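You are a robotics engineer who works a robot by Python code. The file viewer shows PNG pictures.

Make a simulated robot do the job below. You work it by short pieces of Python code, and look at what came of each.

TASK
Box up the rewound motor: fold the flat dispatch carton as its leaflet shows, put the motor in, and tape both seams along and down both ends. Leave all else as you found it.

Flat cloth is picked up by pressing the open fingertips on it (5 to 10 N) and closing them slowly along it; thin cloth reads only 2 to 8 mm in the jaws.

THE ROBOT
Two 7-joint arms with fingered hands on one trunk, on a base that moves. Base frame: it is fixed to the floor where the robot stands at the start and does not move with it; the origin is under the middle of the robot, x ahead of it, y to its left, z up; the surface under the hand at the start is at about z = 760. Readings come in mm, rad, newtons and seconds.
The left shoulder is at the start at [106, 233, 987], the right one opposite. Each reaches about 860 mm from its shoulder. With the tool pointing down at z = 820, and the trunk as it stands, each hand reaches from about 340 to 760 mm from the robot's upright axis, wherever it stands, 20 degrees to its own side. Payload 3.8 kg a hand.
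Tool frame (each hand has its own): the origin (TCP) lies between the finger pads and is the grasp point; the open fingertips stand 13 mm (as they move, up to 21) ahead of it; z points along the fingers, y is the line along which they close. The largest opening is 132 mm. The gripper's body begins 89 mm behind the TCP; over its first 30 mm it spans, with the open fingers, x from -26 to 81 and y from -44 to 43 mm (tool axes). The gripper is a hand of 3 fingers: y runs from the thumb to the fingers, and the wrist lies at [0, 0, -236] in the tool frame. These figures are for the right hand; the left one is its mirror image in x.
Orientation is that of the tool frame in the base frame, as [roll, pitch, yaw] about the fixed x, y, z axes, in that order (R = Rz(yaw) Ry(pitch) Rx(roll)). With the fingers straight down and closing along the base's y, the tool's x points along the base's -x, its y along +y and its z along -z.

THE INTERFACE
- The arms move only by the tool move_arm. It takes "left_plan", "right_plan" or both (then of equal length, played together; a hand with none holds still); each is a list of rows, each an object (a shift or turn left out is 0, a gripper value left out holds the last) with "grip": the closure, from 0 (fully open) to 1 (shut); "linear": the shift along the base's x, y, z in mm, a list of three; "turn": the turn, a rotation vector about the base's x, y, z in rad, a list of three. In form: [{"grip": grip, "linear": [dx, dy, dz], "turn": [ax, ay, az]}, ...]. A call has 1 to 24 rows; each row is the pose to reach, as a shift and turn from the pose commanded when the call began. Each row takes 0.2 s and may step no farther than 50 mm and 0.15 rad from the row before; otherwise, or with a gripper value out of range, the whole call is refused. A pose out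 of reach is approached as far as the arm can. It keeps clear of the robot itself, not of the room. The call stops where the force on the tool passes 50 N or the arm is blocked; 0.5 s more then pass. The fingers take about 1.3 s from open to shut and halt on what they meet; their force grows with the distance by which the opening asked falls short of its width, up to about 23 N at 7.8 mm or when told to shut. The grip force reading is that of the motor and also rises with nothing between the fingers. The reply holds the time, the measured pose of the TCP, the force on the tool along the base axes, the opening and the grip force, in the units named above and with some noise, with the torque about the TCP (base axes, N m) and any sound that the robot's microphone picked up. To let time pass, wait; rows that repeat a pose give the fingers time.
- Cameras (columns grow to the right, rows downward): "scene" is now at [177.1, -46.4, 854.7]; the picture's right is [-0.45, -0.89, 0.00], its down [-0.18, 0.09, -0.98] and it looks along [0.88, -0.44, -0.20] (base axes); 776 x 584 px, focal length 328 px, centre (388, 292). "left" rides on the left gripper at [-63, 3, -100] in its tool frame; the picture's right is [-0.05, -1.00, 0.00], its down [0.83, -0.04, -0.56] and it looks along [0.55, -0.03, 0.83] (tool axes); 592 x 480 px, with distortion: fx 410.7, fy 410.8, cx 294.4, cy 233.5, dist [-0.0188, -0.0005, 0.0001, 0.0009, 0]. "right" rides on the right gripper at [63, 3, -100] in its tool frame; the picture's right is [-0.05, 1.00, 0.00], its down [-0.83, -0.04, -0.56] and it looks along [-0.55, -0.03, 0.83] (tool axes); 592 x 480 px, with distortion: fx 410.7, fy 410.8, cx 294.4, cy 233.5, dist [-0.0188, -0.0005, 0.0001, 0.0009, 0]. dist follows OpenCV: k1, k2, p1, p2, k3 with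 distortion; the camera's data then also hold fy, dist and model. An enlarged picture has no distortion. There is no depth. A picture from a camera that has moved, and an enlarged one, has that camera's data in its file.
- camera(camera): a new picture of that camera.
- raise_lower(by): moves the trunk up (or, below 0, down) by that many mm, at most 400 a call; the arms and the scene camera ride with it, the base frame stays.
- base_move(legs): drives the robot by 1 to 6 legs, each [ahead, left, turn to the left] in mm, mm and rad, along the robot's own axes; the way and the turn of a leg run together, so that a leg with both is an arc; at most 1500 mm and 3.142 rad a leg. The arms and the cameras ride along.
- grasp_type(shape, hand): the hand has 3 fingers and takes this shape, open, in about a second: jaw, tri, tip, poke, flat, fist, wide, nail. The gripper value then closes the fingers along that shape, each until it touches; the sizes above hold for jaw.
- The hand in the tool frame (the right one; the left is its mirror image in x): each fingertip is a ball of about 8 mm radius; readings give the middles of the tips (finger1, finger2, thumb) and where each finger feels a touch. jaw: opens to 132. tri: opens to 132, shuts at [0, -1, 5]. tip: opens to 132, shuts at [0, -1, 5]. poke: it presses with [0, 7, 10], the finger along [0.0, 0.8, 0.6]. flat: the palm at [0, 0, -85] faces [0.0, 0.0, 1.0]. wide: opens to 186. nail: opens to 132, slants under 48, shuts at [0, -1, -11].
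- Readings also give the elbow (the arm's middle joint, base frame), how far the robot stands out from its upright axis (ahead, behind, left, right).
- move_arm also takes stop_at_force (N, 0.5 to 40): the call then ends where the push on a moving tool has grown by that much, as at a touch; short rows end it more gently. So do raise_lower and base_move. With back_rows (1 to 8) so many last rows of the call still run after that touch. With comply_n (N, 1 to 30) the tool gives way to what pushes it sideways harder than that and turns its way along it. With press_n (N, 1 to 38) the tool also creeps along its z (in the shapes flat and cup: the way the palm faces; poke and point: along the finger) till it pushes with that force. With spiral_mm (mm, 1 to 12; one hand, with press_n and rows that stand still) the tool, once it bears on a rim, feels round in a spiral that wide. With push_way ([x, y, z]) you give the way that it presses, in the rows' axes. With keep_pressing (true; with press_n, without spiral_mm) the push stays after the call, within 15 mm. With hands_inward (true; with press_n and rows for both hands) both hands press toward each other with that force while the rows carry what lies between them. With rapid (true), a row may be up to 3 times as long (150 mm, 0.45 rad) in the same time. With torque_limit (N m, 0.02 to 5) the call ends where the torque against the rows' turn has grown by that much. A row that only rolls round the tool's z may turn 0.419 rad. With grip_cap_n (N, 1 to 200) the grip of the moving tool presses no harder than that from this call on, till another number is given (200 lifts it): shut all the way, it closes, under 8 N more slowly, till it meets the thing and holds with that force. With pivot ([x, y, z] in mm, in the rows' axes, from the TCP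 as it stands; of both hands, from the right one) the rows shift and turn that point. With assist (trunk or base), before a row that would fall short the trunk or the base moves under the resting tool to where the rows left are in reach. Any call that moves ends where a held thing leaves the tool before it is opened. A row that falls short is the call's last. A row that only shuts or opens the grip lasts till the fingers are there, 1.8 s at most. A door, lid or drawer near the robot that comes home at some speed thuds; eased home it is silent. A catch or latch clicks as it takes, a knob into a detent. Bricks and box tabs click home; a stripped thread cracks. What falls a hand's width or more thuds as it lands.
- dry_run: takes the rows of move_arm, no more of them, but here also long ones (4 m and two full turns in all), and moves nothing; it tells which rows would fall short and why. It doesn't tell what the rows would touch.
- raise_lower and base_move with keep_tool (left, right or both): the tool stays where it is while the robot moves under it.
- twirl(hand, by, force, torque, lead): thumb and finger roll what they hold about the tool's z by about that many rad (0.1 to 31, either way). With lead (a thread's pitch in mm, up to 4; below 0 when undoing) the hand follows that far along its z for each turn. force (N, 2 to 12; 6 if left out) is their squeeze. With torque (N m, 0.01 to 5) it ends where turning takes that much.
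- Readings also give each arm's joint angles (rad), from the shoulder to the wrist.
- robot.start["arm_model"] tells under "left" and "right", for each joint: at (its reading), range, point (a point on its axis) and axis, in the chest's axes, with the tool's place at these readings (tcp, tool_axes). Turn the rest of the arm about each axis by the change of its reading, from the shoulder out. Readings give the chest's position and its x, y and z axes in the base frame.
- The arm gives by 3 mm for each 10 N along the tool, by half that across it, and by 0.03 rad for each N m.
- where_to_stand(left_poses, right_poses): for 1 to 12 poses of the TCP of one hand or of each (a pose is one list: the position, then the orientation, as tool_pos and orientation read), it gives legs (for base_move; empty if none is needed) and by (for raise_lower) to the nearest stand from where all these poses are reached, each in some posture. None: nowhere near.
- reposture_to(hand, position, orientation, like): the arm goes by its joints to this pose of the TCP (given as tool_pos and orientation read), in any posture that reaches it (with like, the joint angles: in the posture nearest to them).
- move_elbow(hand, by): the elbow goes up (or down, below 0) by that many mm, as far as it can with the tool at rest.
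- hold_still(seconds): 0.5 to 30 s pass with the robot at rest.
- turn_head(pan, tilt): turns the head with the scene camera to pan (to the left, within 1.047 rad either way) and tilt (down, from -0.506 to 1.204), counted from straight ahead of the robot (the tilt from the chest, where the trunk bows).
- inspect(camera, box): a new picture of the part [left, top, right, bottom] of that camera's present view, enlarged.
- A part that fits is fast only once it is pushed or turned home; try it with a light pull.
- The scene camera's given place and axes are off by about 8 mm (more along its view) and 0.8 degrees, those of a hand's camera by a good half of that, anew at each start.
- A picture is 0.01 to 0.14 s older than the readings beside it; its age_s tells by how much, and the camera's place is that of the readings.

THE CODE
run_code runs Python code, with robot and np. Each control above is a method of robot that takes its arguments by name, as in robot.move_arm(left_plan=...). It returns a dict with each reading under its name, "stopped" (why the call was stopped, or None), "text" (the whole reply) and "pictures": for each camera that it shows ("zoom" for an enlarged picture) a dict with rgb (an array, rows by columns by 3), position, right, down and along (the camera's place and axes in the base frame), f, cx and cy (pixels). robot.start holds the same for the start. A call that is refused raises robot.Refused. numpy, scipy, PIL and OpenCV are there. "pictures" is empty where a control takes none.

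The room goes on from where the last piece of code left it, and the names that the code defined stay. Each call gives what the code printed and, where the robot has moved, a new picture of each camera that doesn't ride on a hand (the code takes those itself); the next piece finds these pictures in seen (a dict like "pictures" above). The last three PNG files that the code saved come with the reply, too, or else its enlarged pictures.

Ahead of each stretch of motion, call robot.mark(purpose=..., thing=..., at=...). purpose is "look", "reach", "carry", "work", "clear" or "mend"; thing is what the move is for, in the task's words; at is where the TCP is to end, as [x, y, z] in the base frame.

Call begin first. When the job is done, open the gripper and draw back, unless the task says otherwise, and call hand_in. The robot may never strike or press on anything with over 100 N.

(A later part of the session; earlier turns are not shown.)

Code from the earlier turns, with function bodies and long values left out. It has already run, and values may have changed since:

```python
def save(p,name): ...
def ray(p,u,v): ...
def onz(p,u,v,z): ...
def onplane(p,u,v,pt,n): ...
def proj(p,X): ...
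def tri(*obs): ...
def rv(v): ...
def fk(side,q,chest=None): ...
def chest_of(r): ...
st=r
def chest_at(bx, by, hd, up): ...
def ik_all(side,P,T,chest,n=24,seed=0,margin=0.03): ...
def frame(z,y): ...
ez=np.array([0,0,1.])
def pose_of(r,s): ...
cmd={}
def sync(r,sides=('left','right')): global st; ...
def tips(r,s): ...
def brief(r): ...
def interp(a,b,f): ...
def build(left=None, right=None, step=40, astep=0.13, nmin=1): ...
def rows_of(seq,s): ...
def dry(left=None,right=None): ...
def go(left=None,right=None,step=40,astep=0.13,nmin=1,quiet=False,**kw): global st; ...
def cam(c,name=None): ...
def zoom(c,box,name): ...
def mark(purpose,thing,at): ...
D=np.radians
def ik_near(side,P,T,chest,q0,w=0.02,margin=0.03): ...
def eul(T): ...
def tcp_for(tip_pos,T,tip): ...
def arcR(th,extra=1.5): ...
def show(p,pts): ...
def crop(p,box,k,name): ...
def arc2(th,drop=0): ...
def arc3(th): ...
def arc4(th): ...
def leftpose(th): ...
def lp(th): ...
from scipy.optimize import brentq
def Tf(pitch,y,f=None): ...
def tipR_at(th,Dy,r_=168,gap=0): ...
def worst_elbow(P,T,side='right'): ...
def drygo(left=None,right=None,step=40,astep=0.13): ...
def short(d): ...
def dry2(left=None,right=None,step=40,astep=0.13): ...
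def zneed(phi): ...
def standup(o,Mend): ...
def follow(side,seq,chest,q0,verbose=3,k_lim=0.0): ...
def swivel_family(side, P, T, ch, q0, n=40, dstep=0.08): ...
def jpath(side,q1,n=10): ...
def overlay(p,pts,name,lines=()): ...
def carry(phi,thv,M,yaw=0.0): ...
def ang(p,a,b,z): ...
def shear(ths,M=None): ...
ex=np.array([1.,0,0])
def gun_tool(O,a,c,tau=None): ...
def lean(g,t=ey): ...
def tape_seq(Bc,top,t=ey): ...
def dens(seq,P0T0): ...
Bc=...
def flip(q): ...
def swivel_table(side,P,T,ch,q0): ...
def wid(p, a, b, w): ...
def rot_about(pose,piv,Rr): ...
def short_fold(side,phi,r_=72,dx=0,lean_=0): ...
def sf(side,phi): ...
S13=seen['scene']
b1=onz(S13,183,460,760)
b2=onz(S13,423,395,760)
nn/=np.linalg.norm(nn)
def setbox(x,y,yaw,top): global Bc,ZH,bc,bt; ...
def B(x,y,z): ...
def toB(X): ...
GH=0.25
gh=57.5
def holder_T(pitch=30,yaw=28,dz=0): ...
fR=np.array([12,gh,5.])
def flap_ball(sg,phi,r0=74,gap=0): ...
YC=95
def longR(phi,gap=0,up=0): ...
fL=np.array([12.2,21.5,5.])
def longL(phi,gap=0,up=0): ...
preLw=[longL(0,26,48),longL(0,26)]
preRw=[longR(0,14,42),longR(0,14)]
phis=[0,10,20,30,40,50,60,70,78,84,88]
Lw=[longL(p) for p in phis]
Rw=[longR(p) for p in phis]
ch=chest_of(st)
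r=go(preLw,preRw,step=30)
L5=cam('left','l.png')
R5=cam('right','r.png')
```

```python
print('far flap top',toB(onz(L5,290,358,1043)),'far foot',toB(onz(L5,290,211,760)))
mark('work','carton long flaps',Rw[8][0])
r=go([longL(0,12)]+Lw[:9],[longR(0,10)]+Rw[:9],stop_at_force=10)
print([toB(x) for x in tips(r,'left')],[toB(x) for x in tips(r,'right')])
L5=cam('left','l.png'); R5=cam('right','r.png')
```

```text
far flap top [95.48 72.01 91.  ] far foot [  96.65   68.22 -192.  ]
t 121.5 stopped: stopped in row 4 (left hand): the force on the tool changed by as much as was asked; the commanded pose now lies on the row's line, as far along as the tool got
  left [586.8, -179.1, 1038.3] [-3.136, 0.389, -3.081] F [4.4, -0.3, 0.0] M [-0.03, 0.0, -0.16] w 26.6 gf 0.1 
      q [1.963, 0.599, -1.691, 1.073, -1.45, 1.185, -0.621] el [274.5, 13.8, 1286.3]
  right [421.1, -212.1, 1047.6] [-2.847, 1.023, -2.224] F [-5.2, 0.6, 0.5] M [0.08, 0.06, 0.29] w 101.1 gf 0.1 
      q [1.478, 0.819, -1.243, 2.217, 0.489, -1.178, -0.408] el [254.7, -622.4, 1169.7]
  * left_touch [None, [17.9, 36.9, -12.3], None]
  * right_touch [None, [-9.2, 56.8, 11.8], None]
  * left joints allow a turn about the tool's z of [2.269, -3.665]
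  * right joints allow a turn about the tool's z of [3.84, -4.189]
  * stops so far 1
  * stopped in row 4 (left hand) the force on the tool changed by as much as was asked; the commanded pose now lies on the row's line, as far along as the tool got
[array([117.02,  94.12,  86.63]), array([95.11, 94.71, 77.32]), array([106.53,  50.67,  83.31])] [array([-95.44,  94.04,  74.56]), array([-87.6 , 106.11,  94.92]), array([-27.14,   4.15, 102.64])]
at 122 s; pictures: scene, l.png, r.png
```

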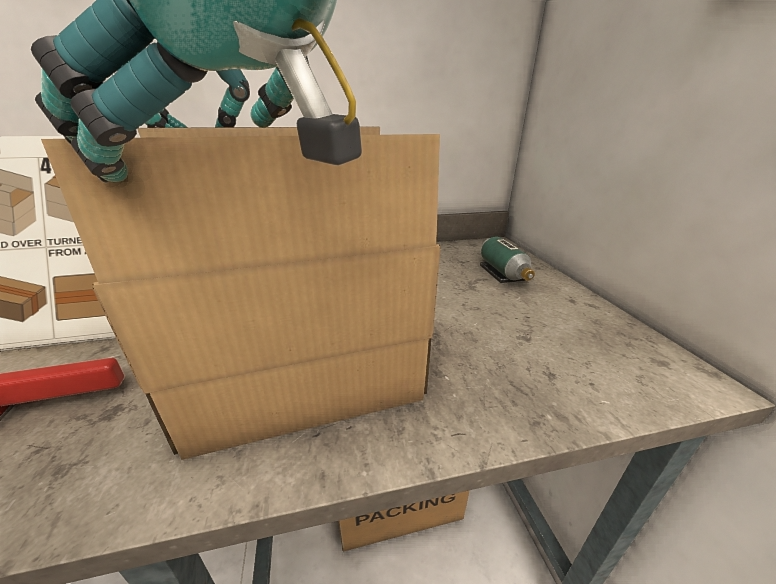

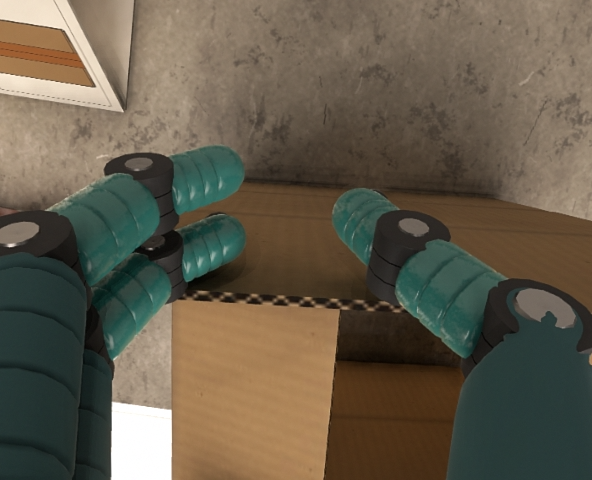

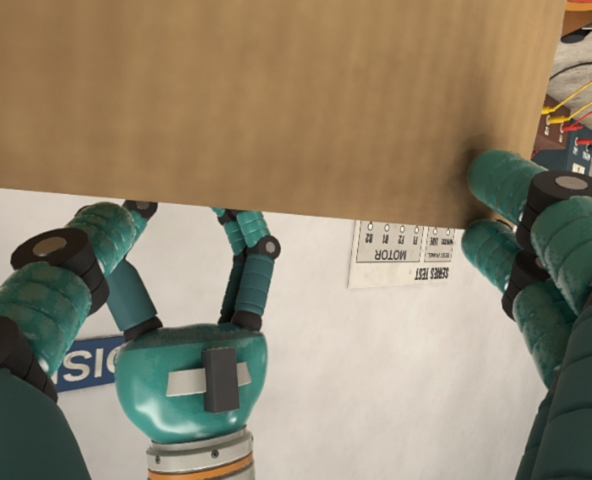

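```python
sync(st)
S14=seen['scene']
b1=onz(S14,181,458,760); b2=onz(S14,425,400,760); print(b1,b2,np.degrees(np.arctan2(*(b1-b2)[1::-1])),toB(b1),toB(b2))
setbox(485.5,-258.5,2.3,952)
def longR2(phi,gap=0,yaw=0,dz=0,dn=0):
    x,z=flap_ball(-1,phi,gap=gap); T=holder_T(yaw=yaw,dz=dz); return B(x,YC,z-dn)-T@fR,T,GH
TLd=frame(bc*np.cos(D(80))-ez*np.sin(D(80)),bt)
PL,TLc=cmd['left']
Lw=[(PL+bc*12+ez*8,TLc,None),(PL+bc*10+ez*38,interp((PL,TLc),(PL,TLd),0.4)[1],0.6),(B(40,0,122),TLd,0.0),(B(40,0,70),TLd,0.0),(B(40,0,40),TLd,0.0)]
PR,TRc=cmd['right']
mid=longR2(0,gap=16,yaw=14,dz=36)
Rw=[(PR-bc*12,TRc,None),(PR-bc*18,TRc,None),longR2(0,gap=22,yaw=0,dz=26),longR2(0,gap=14),longR2(0,gap=10)]
print(short(dry2(Lw,Rw)))
mark('mend','carton short flaps',Lw[-1][0])
r=go(Lw,Rw,step=25)
print([toB(x) for x in tips(r,'left')],[toB(x) for x in tips(r,'right')])
L5=cam('left','l.png'); R5=cam('right','r.png')
```

```text
[ 387.99 -130.66  760.  ] [ 397.92 -388.43  760.  ] 92.20646685253907 [ -90.52  134.46 -192.  ] [ -97.24 -123.41 -192.  ]
every row is in reach
t 124.6 stopped: None
  left [524.1, -258.6, 992.3] [3.141, 0.171, -3.098] F [-0.7, 0.1, -0.9] M [0.02, -0.03, -0.03] w 131.6 gf 0.1 
      q [1.925, 0.408, -1.644, 0.974, -1.328, 1.316, -0.593] el [283.7, -46.6, 1263.3]
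  right [373.9, -227.6, 1035.3] [2.975, 1.037, 2.965] F [-0.3, -0.7, -0.9] M [0.0, -0.04, 0.01] w 96.8 gf 0.0 
      q [1.681, 0.476, -1.422, 2.21, 0.541, -1.916, 0.471] el [287.7, -505.8, 1192.0]
  * left joints allow a turn about the tool's z of [2.269, -3.665]
  * right joints allow a turn about the tool's z of [2.618, -4.538]
  * stops so far 1
[array([50.4 , 72.7 , 37.26]), array([27.39, 72.12, 33.59]), array([ 39.87, -76.54,  36.58])] [array([-108.82,   92.77,   75.47]), array([-95.69,  89.64,  95.03]), array([-111.64,  -23.53,   76.38])]
at 125 s; pictures: scene, l.png, r.png
```

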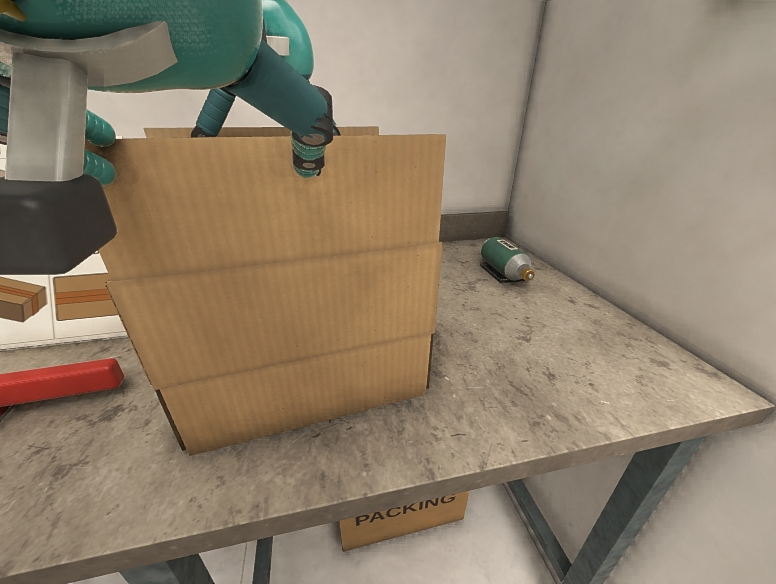

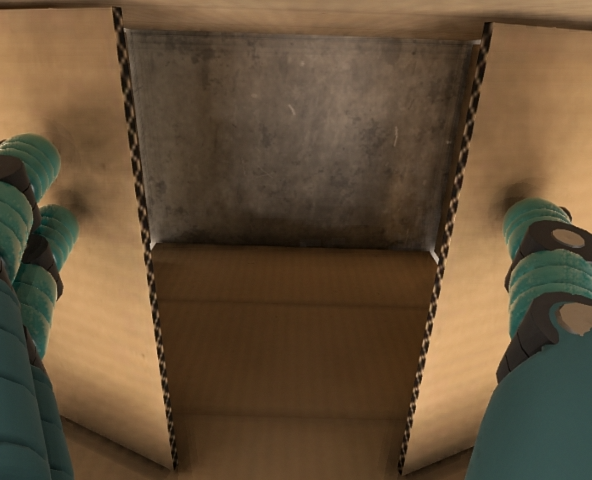

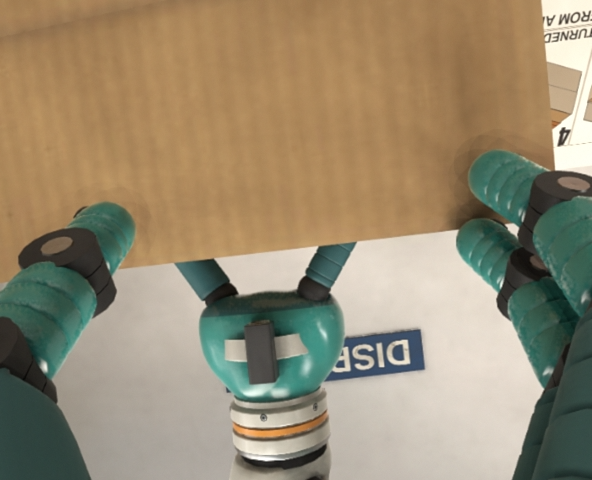

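```python
S14=seen['scene']
b1=onz(S14,188,454,760); b2=onz(S14,425,398,760); print(np.degrees(np.arctan2(*(b1-b2)[1::-1])),toB(b1),toB(b2))
setbox(489,-259.5,1.2,952)
print(toB(b1),toB(b2))
Ldown=(B(38,0,4),TLd,0.0)
mark('work','carton short flaps',Ldown[0])
r=go(left=[Ldown],step=10,stop_at_force=10)
phis=[0,10,20,30,40,50,60,70,78]
Rw=[longR2(p) for p in phis]
print(short(dry2([Ldown]*len(Rw),Rw)))
mark('work','carton long flaps',Rw[-1][0])
r=go(right=Rw,stop_at_force=10)
print([toB(x) for x in tips(r,'left')],[toB(x) for x in tips(r,'right')])
L5=cam('left','l.png'); R5=cam('right','r.png')
```

```text
92.21476643763131 [ -89.08  126.1  -192.  ] [ -89.45 -127.89 -192.  ]
[ -94.96  125.44 -192.  ] [ -90.46 -128.51 -192.  ]
t 126.6 stopped: None
  left [526.6, -259.6, 958.6] [3.139, 0.17, -3.098] F [0.2, -0.1, 4.6] M [0.0, 0.02, 0.0] w 131.5 gf 0.1 
      q [1.874, 0.377, -1.662, 0.955, -1.356, 1.269, -0.59] el [283.5, -51.8, 1242.1]
  right [373.6, -227.3, 1035.3] [2.979, 1.037, 2.969] F [0.3, 0.2, 0.5] M [-0.03, -0.01, 0.0] w 96.8 gf 0.1 
      q [1.681, 0.475, -1.421, 2.21, 0.543, -1.916, 0.469] el [286.7, -503.1, 1192.0]
  * left_touch [None, [15.1, 78.9, 12.3], [3.2, -80.1, 11.5]]
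  * left joints allow a turn about the tool's z of [2.443, -3.665]
  * stops so far 1
every row is in reach
t 131.4 stopped: None
  left [526.6, -259.4, 958.7] [3.139, 0.172, -3.098] F [1.4, -1.0, 4.2] M [0.0, -0.02, 0.06] w 132.0 gf 0.0 
      q [1.873, 0.377, -1.662, 0.953, -1.358, 1.269, -0.59] el [283.5, -51.8, 1242.1]
  right [456.8, -225.2, 987.7] [2.972, 1.037, 2.941] F [-2.7, 0.0, 3.4] M [-0.16, -0.01, -0.21] w 97.8 gf 0.1 
      q [1.674, 0.49, -1.562, 1.93, 0.468, -1.616, 0.449] el [284.7, -509.9, 1187.8]
  * left_touch [None, [14.3, 80.4, 10.9], [1.4, -74.7, 12.5]]
  * right_touch [None, None, [-5.7, -65.1, 12.4]]
  * right joints allow a turn about the tool's z of [3.84, -4.538]
  * stops so far 1
[array([47.98, 73.88,  3.82]), array([25.37, 73.67, -0.42]), array([ 40.84, -75.72,   1.9 ])] [array([-29.89,  92.39,  27.96]), array([-16.58,  91.6 ,  48.75]), array([-32.98, -23.9 ,  28.69])]
at 131 s; pictures: scene, l.png, r.png
```

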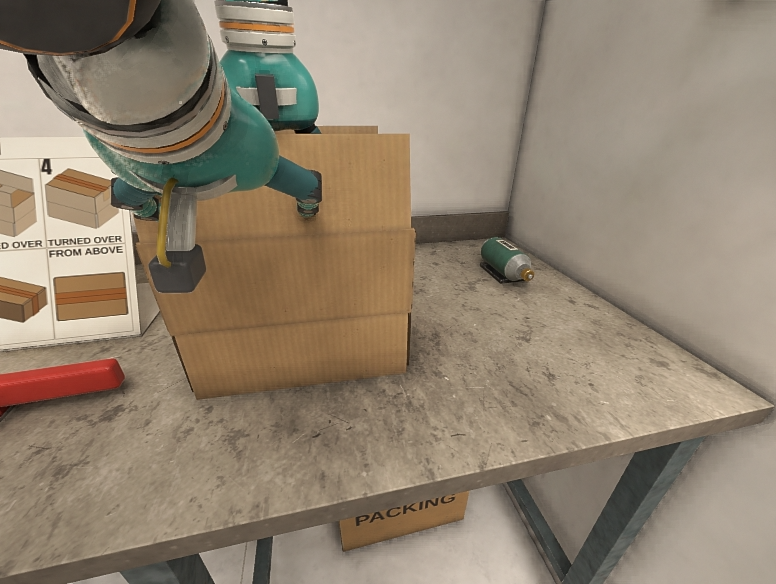

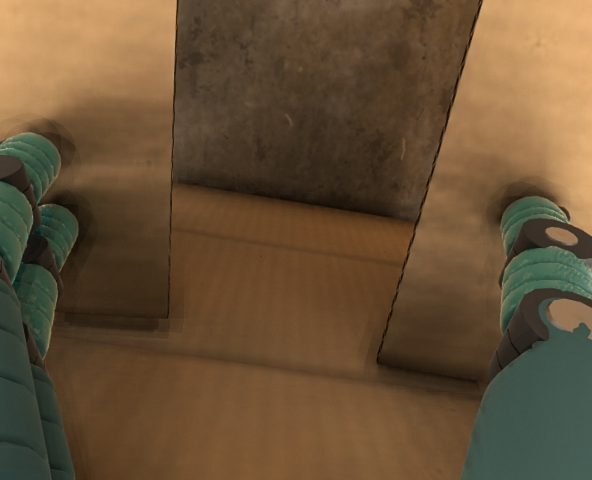

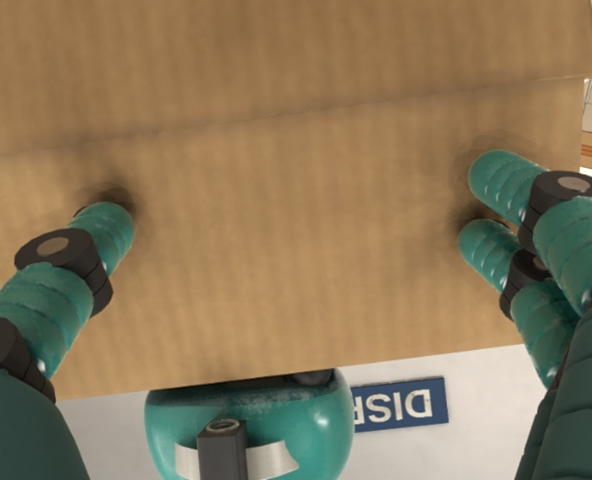

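```python
S15=seen['scene']
b1=onz(S15,197,399,760); b2=onz(S15,407,373,760); print(b1,b2,np.linalg.norm(b1-b2),np.degrees(np.arctan2(*(b1-b2)[1::-1])))
nn=np.cross(b1-b2,ez); nn/=np.linalg.norm(nn)
for nm,(u,v) in dict(tr=(410,134),c1r=(415,228),c2l=(171,336),c2r=(410,312)).items(): print(nm,onplane(S15,u,v,b1,nn))
print('near flap top R',onz(S15,410,134,1040))
print('L: bottom near',ang(L5,(175,182),(413,220),760),' hinge',ang(L5,(60,338),(478,392),951))
print('L tip',ang(L5,(168,318),(177,2),935),'R tip',ang(L5,(378,364),(481,2),935))
print('R cam hinge',ang(R5,(2,155),(588,76),952))
print(tips(st,'left'),tips(st,'right'))
z=zoom('scene',[110,110,450,420],'z1.png')
```

```text
[ 468.01 -127.04  760.  ] [ 447.84 -382.15  760.  ] 255.90964112819316 85.48092032562717
tr [ 448.25 -376.96 1042.14]
c1r [ 447.61 -385.03  955.17]
c2l [ 468.13 -125.51  852.33]
c2r [ 447.77 -383.1   853.94]
near flap top R [ 487.7  -389.75 1040.  ]
L: bottom near (-94.4, array([ 471., -174.,  760.]), array([ 457., -365.,  760.]))  hinge (-94.4, array([ 472., -182.,  951.]), array([ 460., -336.,  951.]))
L tip (-2.9, array([ 472., -216.,  935.]), array([ 581., -221.,  935.])) R tip (-2.8, array([ 457., -302.,  935.]), array([ 590., -308.,  935.]))
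R cam hinge (85.6, array([ 477., -327.,  952.]), array([ 493., -119.,  952.]))
[[ 535.42 -184.63  955.82]
 [ 512.82 -185.32  951.58]
 [ 531.42 -334.35  953.9 ]] [[ 457.18 -167.76  979.96]
 [ 470.5  -168.27 1000.75]
 [ 456.53 -284.09  980.69]]
at 131 s; pictures: z1.png
```

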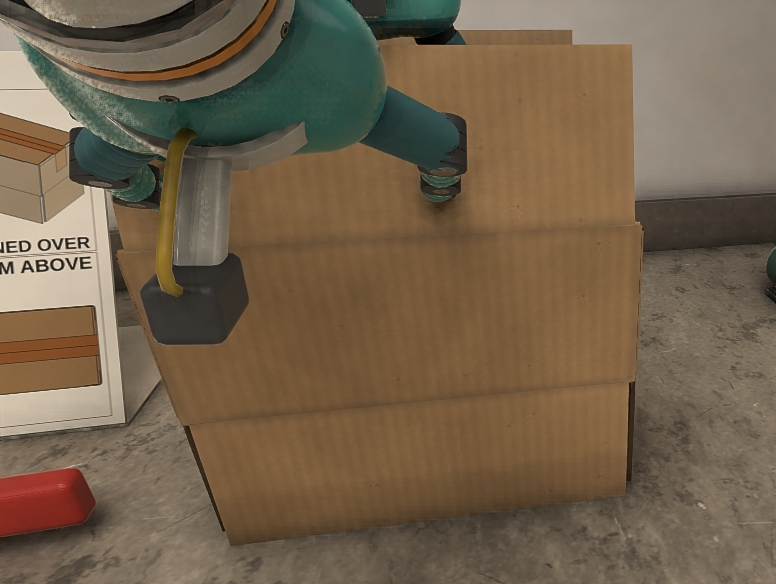

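```python
sync(st)
setbox(550.5,-262,-4.2,952)
PL,TLc=cmd['left']; PR,TRc=cmd['right']
def holder_T(pitch=30,yaw=28,dz=0):
    d=bc*np.cos(D(yaw))+bt*np.sin(D(yaw)); z=d*np.cos(D(pitch))-ez*np.sin(D(pitch)); T=frame(z,np.cross(ez,d))
    f=np.array([12,gh,5.]); th_=np.array([0,-gh-1,4.])
    a=brentq(lambda a:((T@rv([0,0,a]))@(th_-f))[2]-dz,-0.8,0.8); return T@rv([0,0,a])
TLd=frame(bc*np.cos(D(76))-ez*np.sin(D(76)),bt)
o=np.array([55,0,0.])
YC=70
w=longR2(0,gap=24); 
Lw=[(PL+ez*30,TLc,None),(B(45,0,48)-o,TLd,None)]; Rw=[(PR-ex*25,TRc,None),(w[0]-o,w[1],None)]
print(short(dry2(Lw,Rw)))
mark('mend','carton long flaps',w[0])
r=go(Lw,Rw,step=25,quiet=True)
r=robot.base_move(legs=[[55,0,0]]); sync(r); print(r['robot x, y, heading'],r['stopped'])
r=robot.grasp_type(shape='wide',hand='left'); sync(r); brief(r); print(r['left_fingertips'])
print([toB(x) for x in tips(r,'left')],[toB(x) for x in tips(r,'right')])
L5=cam('left','l.png'); R5=cam('right','r.png')
```

```text
every row is in reach
[-10.9, -248.4, -0.0] None
t 135.6 stopped: None
  left [596.2, -265.9, 998.8] [3.141, 0.243, 3.066] F [-0.2, -0.1, 0.2] M [0.02, 0.03, 0.0] w 185.3 gf 0.1 
      q [1.925, 0.405, -1.635, 0.974, -1.379, 1.26, -0.693] el [335.8, -44.1, 1259.9]
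  right [427.7, -239.4, 1031.4] [2.958, 1.038, 2.857] F [0.2, 0.1, 0.2] M [-0.02, -0.02, -0.01] w 97.9 gf 0.0 
      q [1.792, 0.468, -1.527, 2.199, 0.653, -1.916, 0.658] el [341.8, -488.2, 1227.0]
  * stops so far 1
[[-12.7, 101.4, -12.2], [12.1, 102.4, -11.4], [0.2, -101.4, -15.8]]
[array([ 55.47, 100.83,  61.76]), array([ 31.6 , 101.88,  55.01]), array([  41.65, -101.94,   62.03])] [array([-123.81,   71.04,   72.05]), array([-110.53,   70.41,   92.87]), array([-124.3 ,  -45.29,   71.99])]
at 136 s; pictures: scene, l.png, r.png
```

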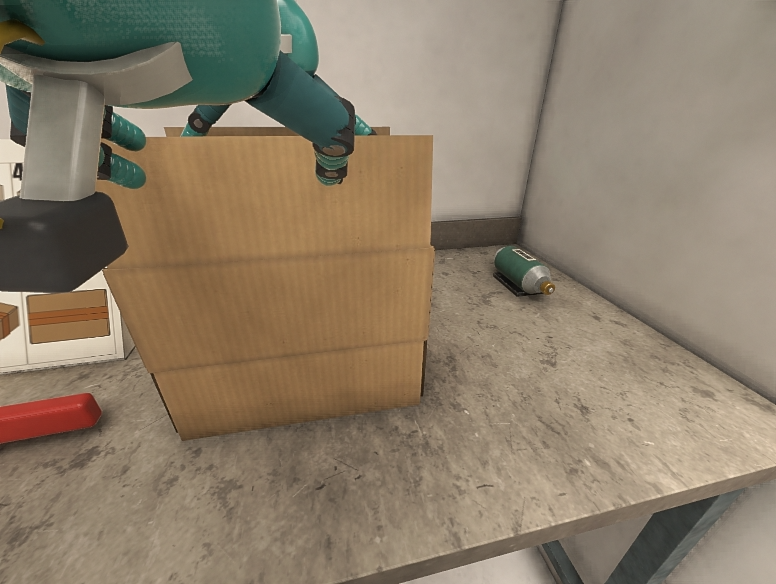

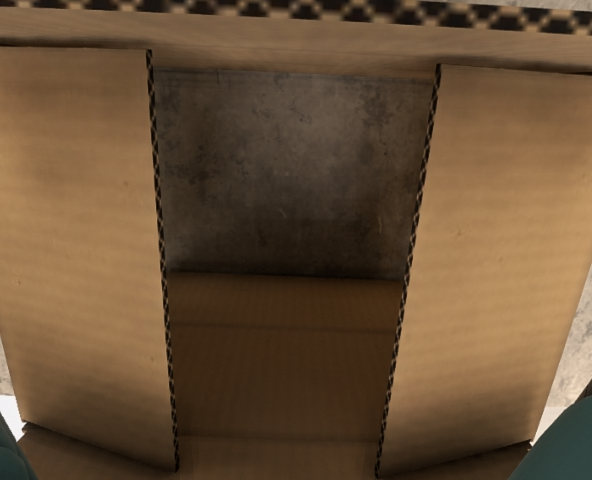

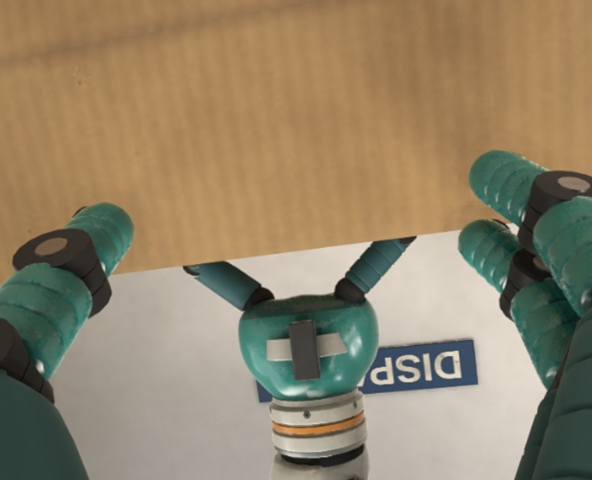

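```python
print(toB(onz(L5,22,421,953)),toB(onz(L5,530,441,953)),'far top',toB(onz(L5,400,10,1043)))
S16=seen['scene']; print(toB(onz(S16,183,440,760)),toB(onz(S16,420,403,760)))
TLw=rv(bc*D(2))@cmd['left'][1]
ft=np.array(st['left_fingertips']); lv=(ft@TLw.T)[:,2]; print(lv)
PLw=B(44,0,5)-ez*lv[1]
mark('work','carton short flaps',PLw)
r=go(left=[(PLw+ez*22,TLw,None)],step=15,quiet=True)
r=go(left=[(PLw,TLw,None)]+[(PLw,TLw,None)]*2,step=4,stop_at_force=14)
print([toB(x) for x in tips(r,'left')])
L5=cam('left','l.png')
```

```text
[-78.16 127.05   1.  ] [ -81.38 -128.78    1.  ] far top [ 94.59 -13.93  91.  ]
[ -93.97  128.52 -192.  ] [ -90.1  -126.57 -192.  ]
[18.48 11.78 11.68]
t 138.8 stopped: None
  left [594.2, -266.7, 946.6] [3.112, 0.251, 3.06] F [0.3, 0.5, 5.0] M [-0.11, 0.05, -0.04] w 185.8 gf 0.0 
      q [1.861, 0.367, -1.679, 0.977, -1.436, 1.197, -0.654] el [338.1, -53.1, 1238.7]
  right [427.3, -239.5, 1031.5] [2.958, 1.037, 2.86] F [0.4, 0.5, 0.0] M [0.0, 0.0, 0.02] w 97.9 gf 0.1 
      q [1.792, 0.468, -1.527, 2.199, 0.653, -1.915, 0.658] el [341.8, -488.2, 1227.0]
  * left_mean force [0.15, 0.54, 4.98]
  * left_touch [None, [12.8, 102.0, -7.7], [1.9, -102.0, -8.2]]
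  * right_mean force [0.21, 0.23, 0.06]
  * left joints allow a turn about the tool's z of [2.269, -3.665]
  * stops so far 1
[array([ 52.52, 100.43,  12.72]), array([ 28.63, 100.51,   7.21]), array([  39.54, -103.86,    6.37])]
at 139 s; pictures: scene, l.png
```

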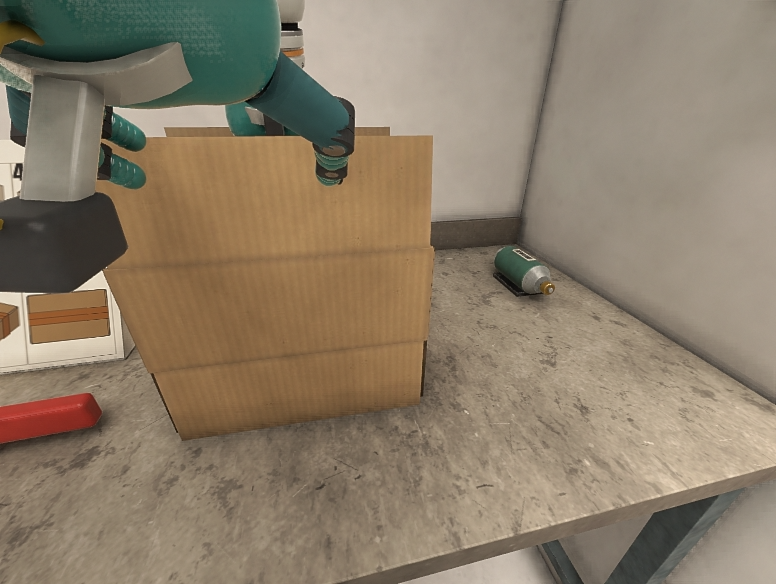

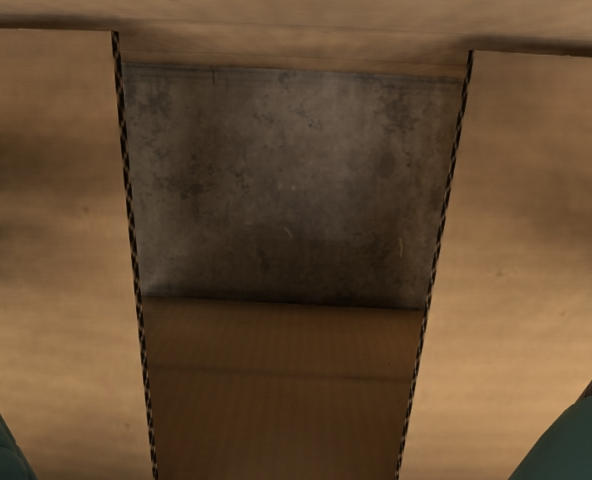

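```python
PLw=PLw-ez*6
mark('work','carton short flaps',PLw)
r=go(left=[(PLw,TLw,None)]*3,step=3,stop_at_force=14)
def longR3(phi,gap=0,r0=79):
    x,z=flap_ball(-1,phi,r0=r0,gap=gap); T=holder_T(yaw=0,dz=0); return B(x,YC,z)-T@fR,T,GH
Rw=[longR3(0,12)]+[longR3(p) for p in (0,8,16,24)]
mark('work','carton long flaps',Rw[-1][0])
r=go(right=Rw+[Rw[-1]]*2,stop_at_force=10)
print([toB(x) for x in tips(r,'left')],[toB(x) for x in tips(r,'right')])
L5=cam('left','l.png'); R5=cam('right','r.png')
```

```text
t 140.1 stopped: None
  left [595.3, -265.8, 941.7] [3.108, 0.245, 3.058] F [-0.4, 0.2, 5.4] M [0.05, 0.06, 0.02] w 185.2 gf 0.0 
      q [1.854, 0.358, -1.681, 0.963, -1.436, 1.199, -0.661] el [339.3, -50.4, 1233.2]
  right [427.2, -239.5, 1031.6] [2.957, 1.038, 2.856] F [0.6, -0.2, 0.2] M [0.0, -0.02, 0.0] w 97.9 gf 0.1 
      q [1.792, 0.468, -1.527, 2.199, 0.653, -1.916, 0.658] el [341.8, -488.2, 1227.0]
  * left_mean force [-0.5, -0.62, 6.69]
  * left_touch [None, [12.7, 102.6, -6.5], [2.2, -104.1, -8.7]]
  * right_mean force [-0.01, 0.14, 0.18]
  * left joints allow a turn about the tool's z of [2.269, -3.665]
  * stops so far 1
t 143.3 stopped: None
  left [595.6, -264.5, 942.3] [3.105, 0.246, 3.057] F [2.9, 1.4, 5.6] M [-0.14, 0.07, -0.02] w 185.5 gf 0.0 
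      q [1.854, 0.356, -1.681, 0.958, -1.436, 1.199, -0.667] el [337.8, -53.9, 1232.8]
  right [478.9, -246.3, 1037.0] [2.955, 1.04, 2.861] F [-2.9, 0.6, 1.7] M [0.01, -0.01, 0.07] w 99.9 gf 0.0 
      q [1.833, 0.545, -1.574, 2.084, 0.646, -1.726, 0.583] el [339.7, -508.2, 1244.9]
  * left_mean force [2.25, 0.16, 5.22]
  * left_touch [None, [12.5, 102.4, -6.9], [1.9, -103.0, -8.2]]
  * right_mean force [-3.16, 0.51, 1.59]
  * right_touch [[7.4, 62.0, 13.7], None, [-4.8, -64.2, 13.2]]
  * right joints allow a turn about the tool's z of [3.84, -4.538]
  * stops so far 1
[array([ 53.97, 102.59,   9.07]), array([ 31.69, 102.16,   2.93]), array([  40.71, -101.64,    1.39])] [array([-71.21,  70.36,  76.74]), array([-59.37,  67.35,  98.56]), array([-72.32, -48.42,  77.53])]
at 143 s; pictures: scene, l.png, r.png
```

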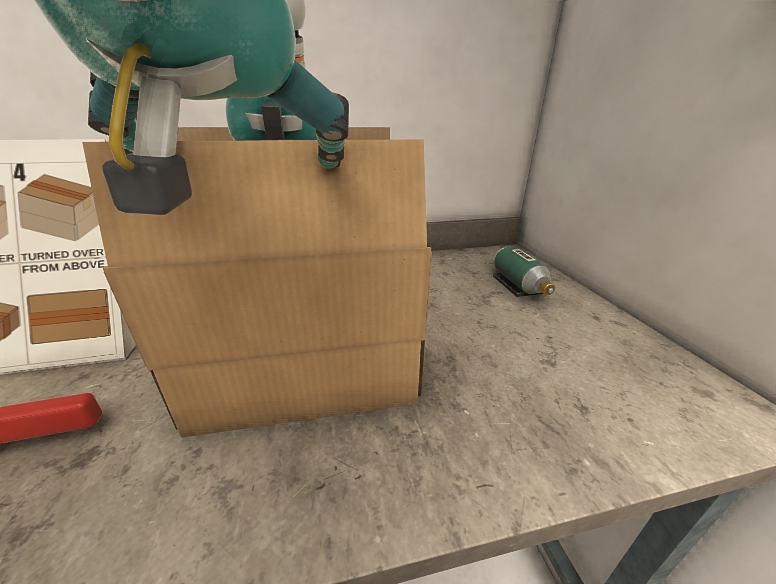

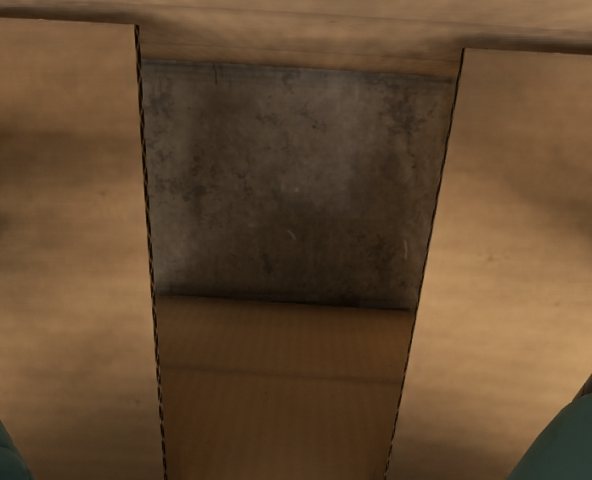

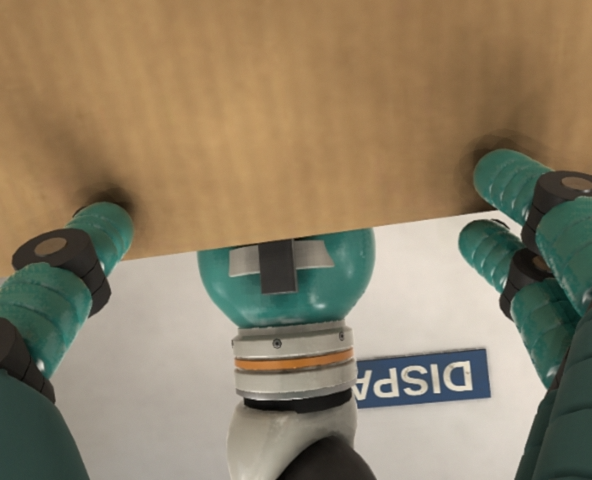

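```python
Rw=[longR3(p) for p in (32,40,48,56,64,72)]
mark('work','carton long flaps',Rw[-1][0])
r=go(right=Rw+[Rw[-1]]*2,stop_at_force=8)
print([toB(x) for x in tips(r,'left')],[toB(x) for x in tips(r,'right')])
L5=cam('left','l.png'); R5=cam('right','r.png')
```

```text
t 146.6 stopped: None
  left [595.0, -263.3, 942.5] [3.105, 0.246, 3.059] F [1.8, 1.8, 5.6] M [0.02, 0.07, 0.03] w 185.5 gf 0.0 
      q [1.855, 0.356, -1.682, 0.962, -1.438, 1.201, -0.66] el [341.1, -53.3, 1233.1]
  right [522.0, -248.1, 995.9] [2.97, 1.043, 2.869] F [-1.2, 0.1, 5.7] M [-0.32, 0.03, -0.06] w 97.7 gf 0.1 
      q [1.772, 0.527, -1.649, 1.934, 0.552, -1.599, 0.55] el [342.7, -509.2, 1221.9]
  * left_mean force [1.07, 0.77, 5.91]
  * left_touch [None, [13.6, 102.3, -7.0], [1.9, -104.4, -9.6]]
  * right_mean force [-1.1, 0.27, 5.0]
  * right_touch [None, None, [4.3, -64.2, 12.6]]
  * right joints allow a turn about the tool's z of [3.84, -4.363]
  * stops so far 1
[array([ 53.08, 103.76,   9.27]), array([ 30.8 , 103.28,   3.13]), array([  40.93, -101.63,    2.45])] [array([-28.44,  70.02,  36.85]), array([-15.99,  68.75,  57.03]), array([-27.55, -46.05,  36.26])]
at 147 s; pictures: scene, l.png, r.png
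```

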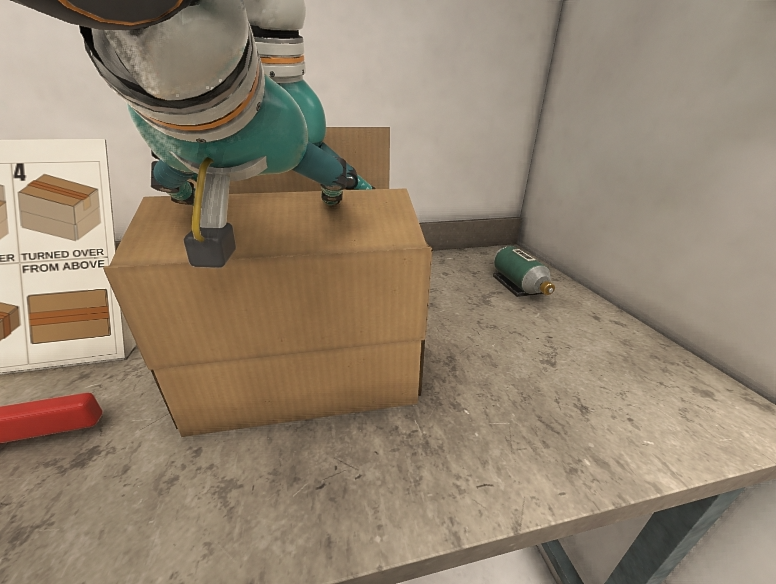

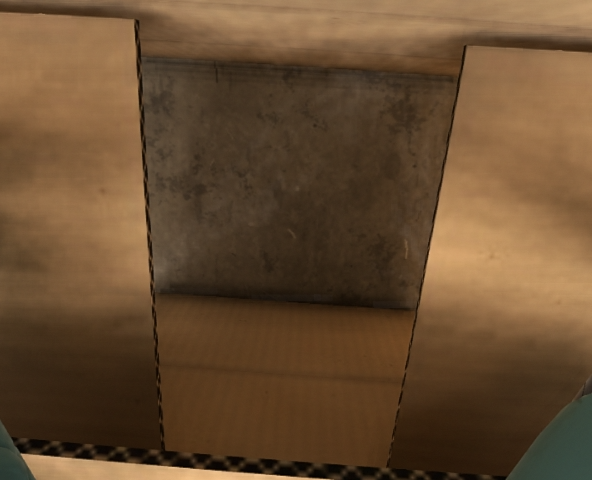

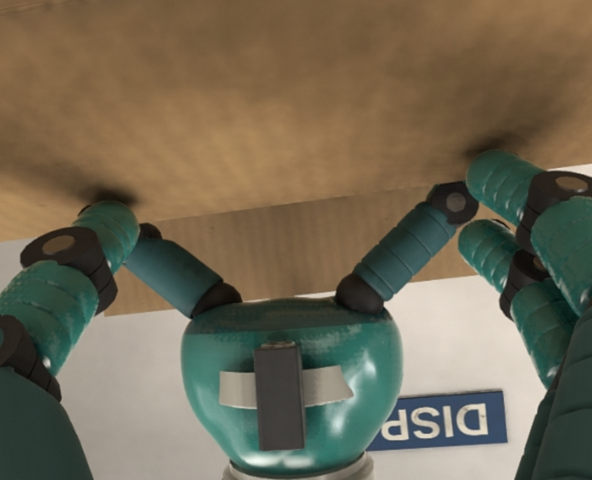

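```python
def longR4(phi,dn=0):
    P,T,g=longR3(phi); return P-ez*dn,T,g
Rw=[longR4(78),longR4(84),longR4(88),longR4(90),longR4(90,2),longR4(90,4),longR4(90,6),longR4(90,8)]
mark('work','carton long flaps',Rw[3][0])
r=go(right=Rw[:5]+[Rw[4]]*2,stop_at_force=10)
print([toB(x) for x in tips(r,'right')])
PL,TLc=cmd['left']
mark('clear','carton short flaps',PL+ez*110)
r=go(left=[(PL+ez*110,TLc,None)],step=25)
L5=cam('left','l.png'); R5=cam('right','r.png')
```

```text
t 148.4 stopped: None
  left [594.5, -264.0, 941.3] [3.105, 0.245, 3.059] F [-0.5, 1.0, 6.6] M [-0.05, 0.04, 0.02] w 185.5 gf 0.1 
      q [1.857, 0.358, -1.682, 0.967, -1.438, 1.201, -0.658] el [341.1, -53.3, 1233.1]
  right [527.5, -249.6, 973.4] [2.969, 1.044, 2.87] F [0.5, 1.2, 4.4] M [-0.27, -0.02, 0.05] w 98.5 gf 0.1 
      q [1.745, 0.508, -1.691, 1.902, 0.51, -1.571, 0.576] el [341.8, -508.0, 1210.0]
  * left_mean force [-0.64, 1.68, 7.03]
  * left_touch [None, [13.2, 102.6, -6.4], [3.0, -105.8, -9.9]]
  * right_mean force [0.91, 1.43, 4.71]
  * right_touch [None, None, [4.8, -64.2, 13.0]]
  * right joints allow a turn about the tool's z of [3.84, -4.363]
  * stops so far 1
[array([-22.95,  68.93,  14.37]), array([-10.51,  67.68,  34.56]), array([-22.88, -46.57,  14.75])]
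t 150.4 stopped: None
  left [595.9, -265.1, 1047.9] [3.104, 0.246, 3.056] F [0.0, 1.0, 0.7] M [0.02, 0.01, -0.02] w 185.4 gf 0.1 
      q [2.0, 0.401, -1.604, 0.925, -1.358, 1.37, -0.73] el [328.0, -55.7, 1285.1]
  right [527.5, -249.7, 973.2] [2.965, 1.042, 2.866] F [-1.3, 2.1, 4.3] M [-0.24, 0.02, 0.01] w 98.9 gf 0.0 
      q [1.745, 0.508, -1.691, 1.902, 0.511, -1.571, 0.578] el [341.8, -508.0, 1210.0]
  * right_touch [None, None, [5.3, -64.8, 13.0]]
  * left joints allow a turn about the tool's z of [2.269, -3.84]
  * stops so far 1
at 150 s; pictures: scene, l.png, r.png
```

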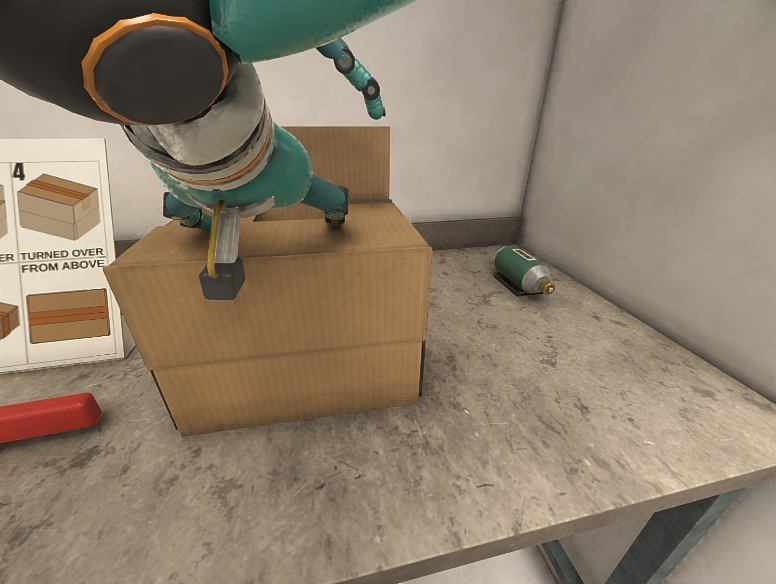

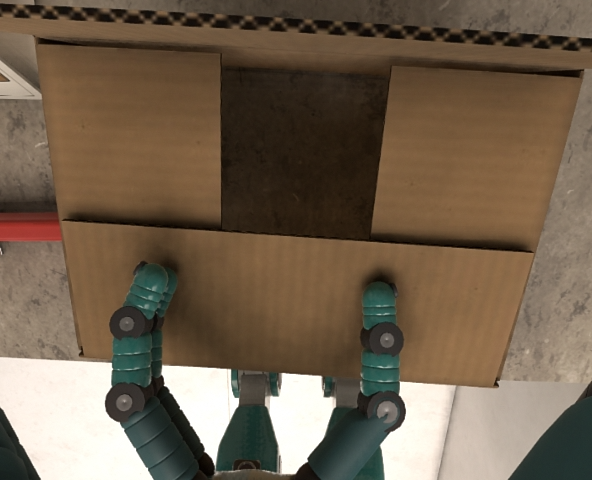

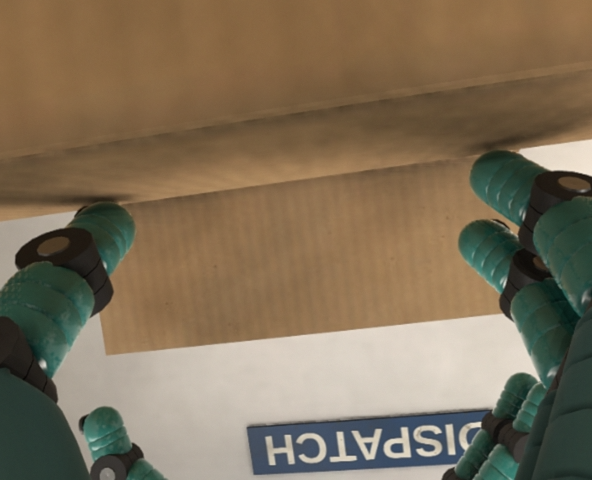

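```python
for nm,(u,v) in dict(edgeL=(62,219),edgeR=(534,252),nearL=(80,354),nearR=(497,385),farL=(37,40),farR=(583,72),sLfar=(220,54),sRfar=(392,66),sLn=(221,230),sRn=(371,238)).items(): print(nm,toB(onz(L5,u,v,955)))
print('far top',toB(onz(L5,10,8,1043)),toB(onz(L5,580,43,1043)))
P,T=cmd['right']
mark('work','carton long flaps',P-ez*5)
r=go(right=[(P-ez*5,T,None)]+[(None,None,None)]*3,step=1.5,stop_at_force=9)
print([toB(x) for x in tips(r,'right')])
```

```text
edgeL [  6.94 125.2    3.  ]
edgeR [   2.21 -128.42    3.  ]
nearL [-79.43 126.94   3.  ]
nearR [ -85.35 -127.46    3.  ]
farL [ 94.75 124.78   3.  ]
farR [  92.45 -129.64    3.  ]
sLfar [91.96 38.8   3.  ]
sRfar [ 90.41 -41.09   3.  ]
sLn [ 5.41 39.36  3.  ]
sRn [  5.32 -40.62   3.  ]
far top [95.69 76.93 91.  ] [ 93.8  -72.02  91.  ]
t 152.3 stopped: None
  left [594.1, -264.7, 1048.4] [3.104, 0.244, 3.056] F [-0.9, -0.3, 0.2] M [0.0, -0.03, 0.0] w 185.4 gf 0.0 
      q [1.998, 0.401, -1.604, 0.925, -1.358, 1.37, -0.73] el [329.7, -53.9, 1284.6]
  right [527.0, -249.2, 968.8] [2.98, 1.05, 2.881] F [0.3, 2.1, 7.9] M [-0.46, -0.04, 0.09] w 98.7 gf 0.0 
      q [1.74, 0.499, -1.696, 1.897, 0.501, -1.576, 0.578] el [341.5, -509.9, 1205.5]
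  * left_mean force [0.2, 0.06, 0.0]
  * right_mean force [0.51, 1.55, 9.13]
  * right_touch [[15.6, 60.9, 13.3], None, [4.8, -64.0, 12.1]]
  * right joints allow a turn about the tool's z of [3.84, -4.363]
  * stops so far 1
[array([-23.04,  69.89,   8.62]), array([-11.19,  68.15,  29.65]), array([-23.68, -47.4 ,  10.05])]
at 152 s; pictures: scene
```

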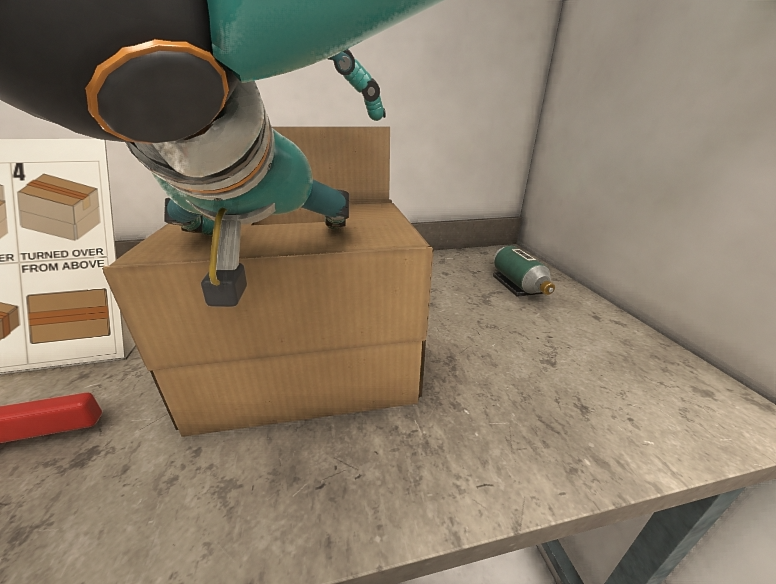

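```python
setbox(555,-264,-5.0,952)
mark('reach','carton long flaps',B(125,55,90))
r=robot.grasp_type(shape='jaw',hand='left'); st=r; sync(r,('left',))
def longL(phi,gap=0,up=0,yc=72,r0=77,dn=0):
    x,z=flap_ball(1,phi,r0=r0,gap=gap); p=62+23*np.clip((phi-15)/75,0,1); T=frame(bc*np.cos(D(p))-ez*np.sin(D(p)),bt)
    return B(x,yc,z+up-dn)-T@fL,T,0.8
w=longL(0,24,40)
Lw=[(B(60,15,128),interp(cmd['left'],w,0.3)[1],0.4),w,longL(0,22)]
phis=[0,10,20,30,40,50,60,70,78,84,88]
print(short(dry2(Lw+[longL(p) for p in phis])))
r=go(left=Lw,step=25)
print([toB(x) for x in tips(r,'left')])
L5=cam('left','l.png')
```

```text
every row is in reach
t 155.5 stopped: None
  left [691.7, -224.8, 1038.2] [-3.14, 0.491, 3.059] F [0.6, 0.0, 0.4] M [0.01, 0.01, -0.02] w 26.6 gf 0.2 
      q [1.913, 0.415, -1.623, 0.771, -1.499, 1.108, -0.857] el [335.7, -41.3, 1259.1]
  right [526.6, -249.2, 968.9] [2.982, 1.052, 2.879] F [0.0, 0.2, 8.3] M [-0.52, 0.0, 0.0] w 99.2 gf 0.0 
      q [1.74, 0.499, -1.696, 1.899, 0.503, -1.578, 0.578] el [341.9, -506.6, 1205.8]
  * right_touch [None, None, [4.7, -64.8, 12.9]]
  * left joints allow a turn about the tool's z of [2.094, -3.84]
  * stops so far 1
[array([145.79,  70.12,  87.96]), array([124.62,  69.12,  75.4 ]), array([134.93,  28.67,  82.35])]
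at 155 s; pictures: scene, l.png
```

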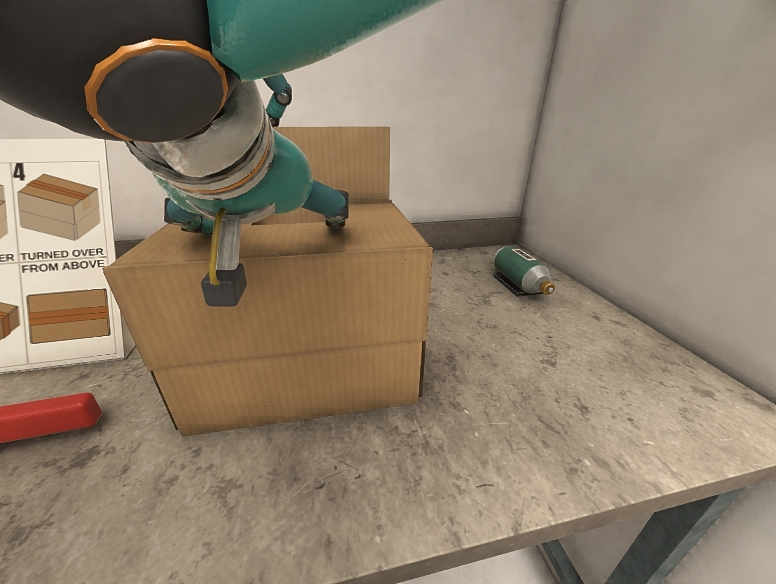

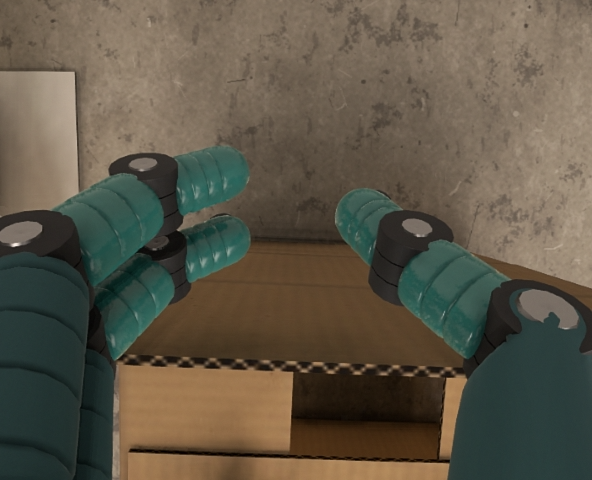

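```python
P,T=cmd['right']; piv=P+T@np.array([0,-58,4.]); Rh=rot_about((P,T),piv,rv(-bc*D(0.9)))
phis=[0,10,20,30,40,50,60]
Lw=[longL(0,14,yc=55)]+[longL(p,yc=52,gap=5*max(0,1-p/30)) for p in phis]
mark('work','carton long flaps',Lw[-1][0])
r=go(Lw+[Lw[-1]]*2,[Rh+(None,)]*(len(Lw)+2),stop_at_force=9)
print([toB(x) for x in tips(r,'left')],[toB(x) for x in tips(r,'right')])
L5=cam('left','l.png'); R5=cam('right','r.png')
```

```text
!! right off by 6.3
t 160.7 stopped: None
  left [604.3, -237.3, 1006.0] [-3.139, 0.259, 3.058] F [3.8, -0.8, 4.3] M [0.09, 0.02, -0.11] w 25.9 gf 0.1 
      q [1.92, 0.476, -1.639, 1.014, -1.379, 1.248, -0.731] el [334.6, -20.8, 1267.5]
  right [525.1, -249.6, 969.3] [2.988, 1.05, 2.884] F [-4.1, 0.7, 8.3] M [-0.17, 0.02, -0.11] w 99.5 gf 0.1 
      q [1.737, 0.492, -1.696, 1.888, 0.508, -1.578, 0.576] el [341.5, -502.8, 1206.4]
  * left_mean force [3.83, -0.05, 5.08]
  * left_touch [None, [16.2, 20.0, 14.9], None]
  * right_mean force [-3.12, 0.06, 9.05]
  * right_touch [[16.0, 61.9, 14.3], None, [5.2, -65.0, 12.6]]
  * left joints allow a turn about the tool's z of [2.269, -3.84]
  * right joints allow a turn about the tool's z of [3.84, -4.363]
  * stops so far 1
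[array([59.75, 51.63, 52.43]), array([36.96, 52.25, 45.88]), array([47.98,  8.59, 49.8 ])] [array([-30.31,  70.56,   8.89]), array([-18.42,  69.02,  29.91]), array([-29.76, -46.72,  10.78])]
at 161 s; pictures: scene, l.png, r.png
```

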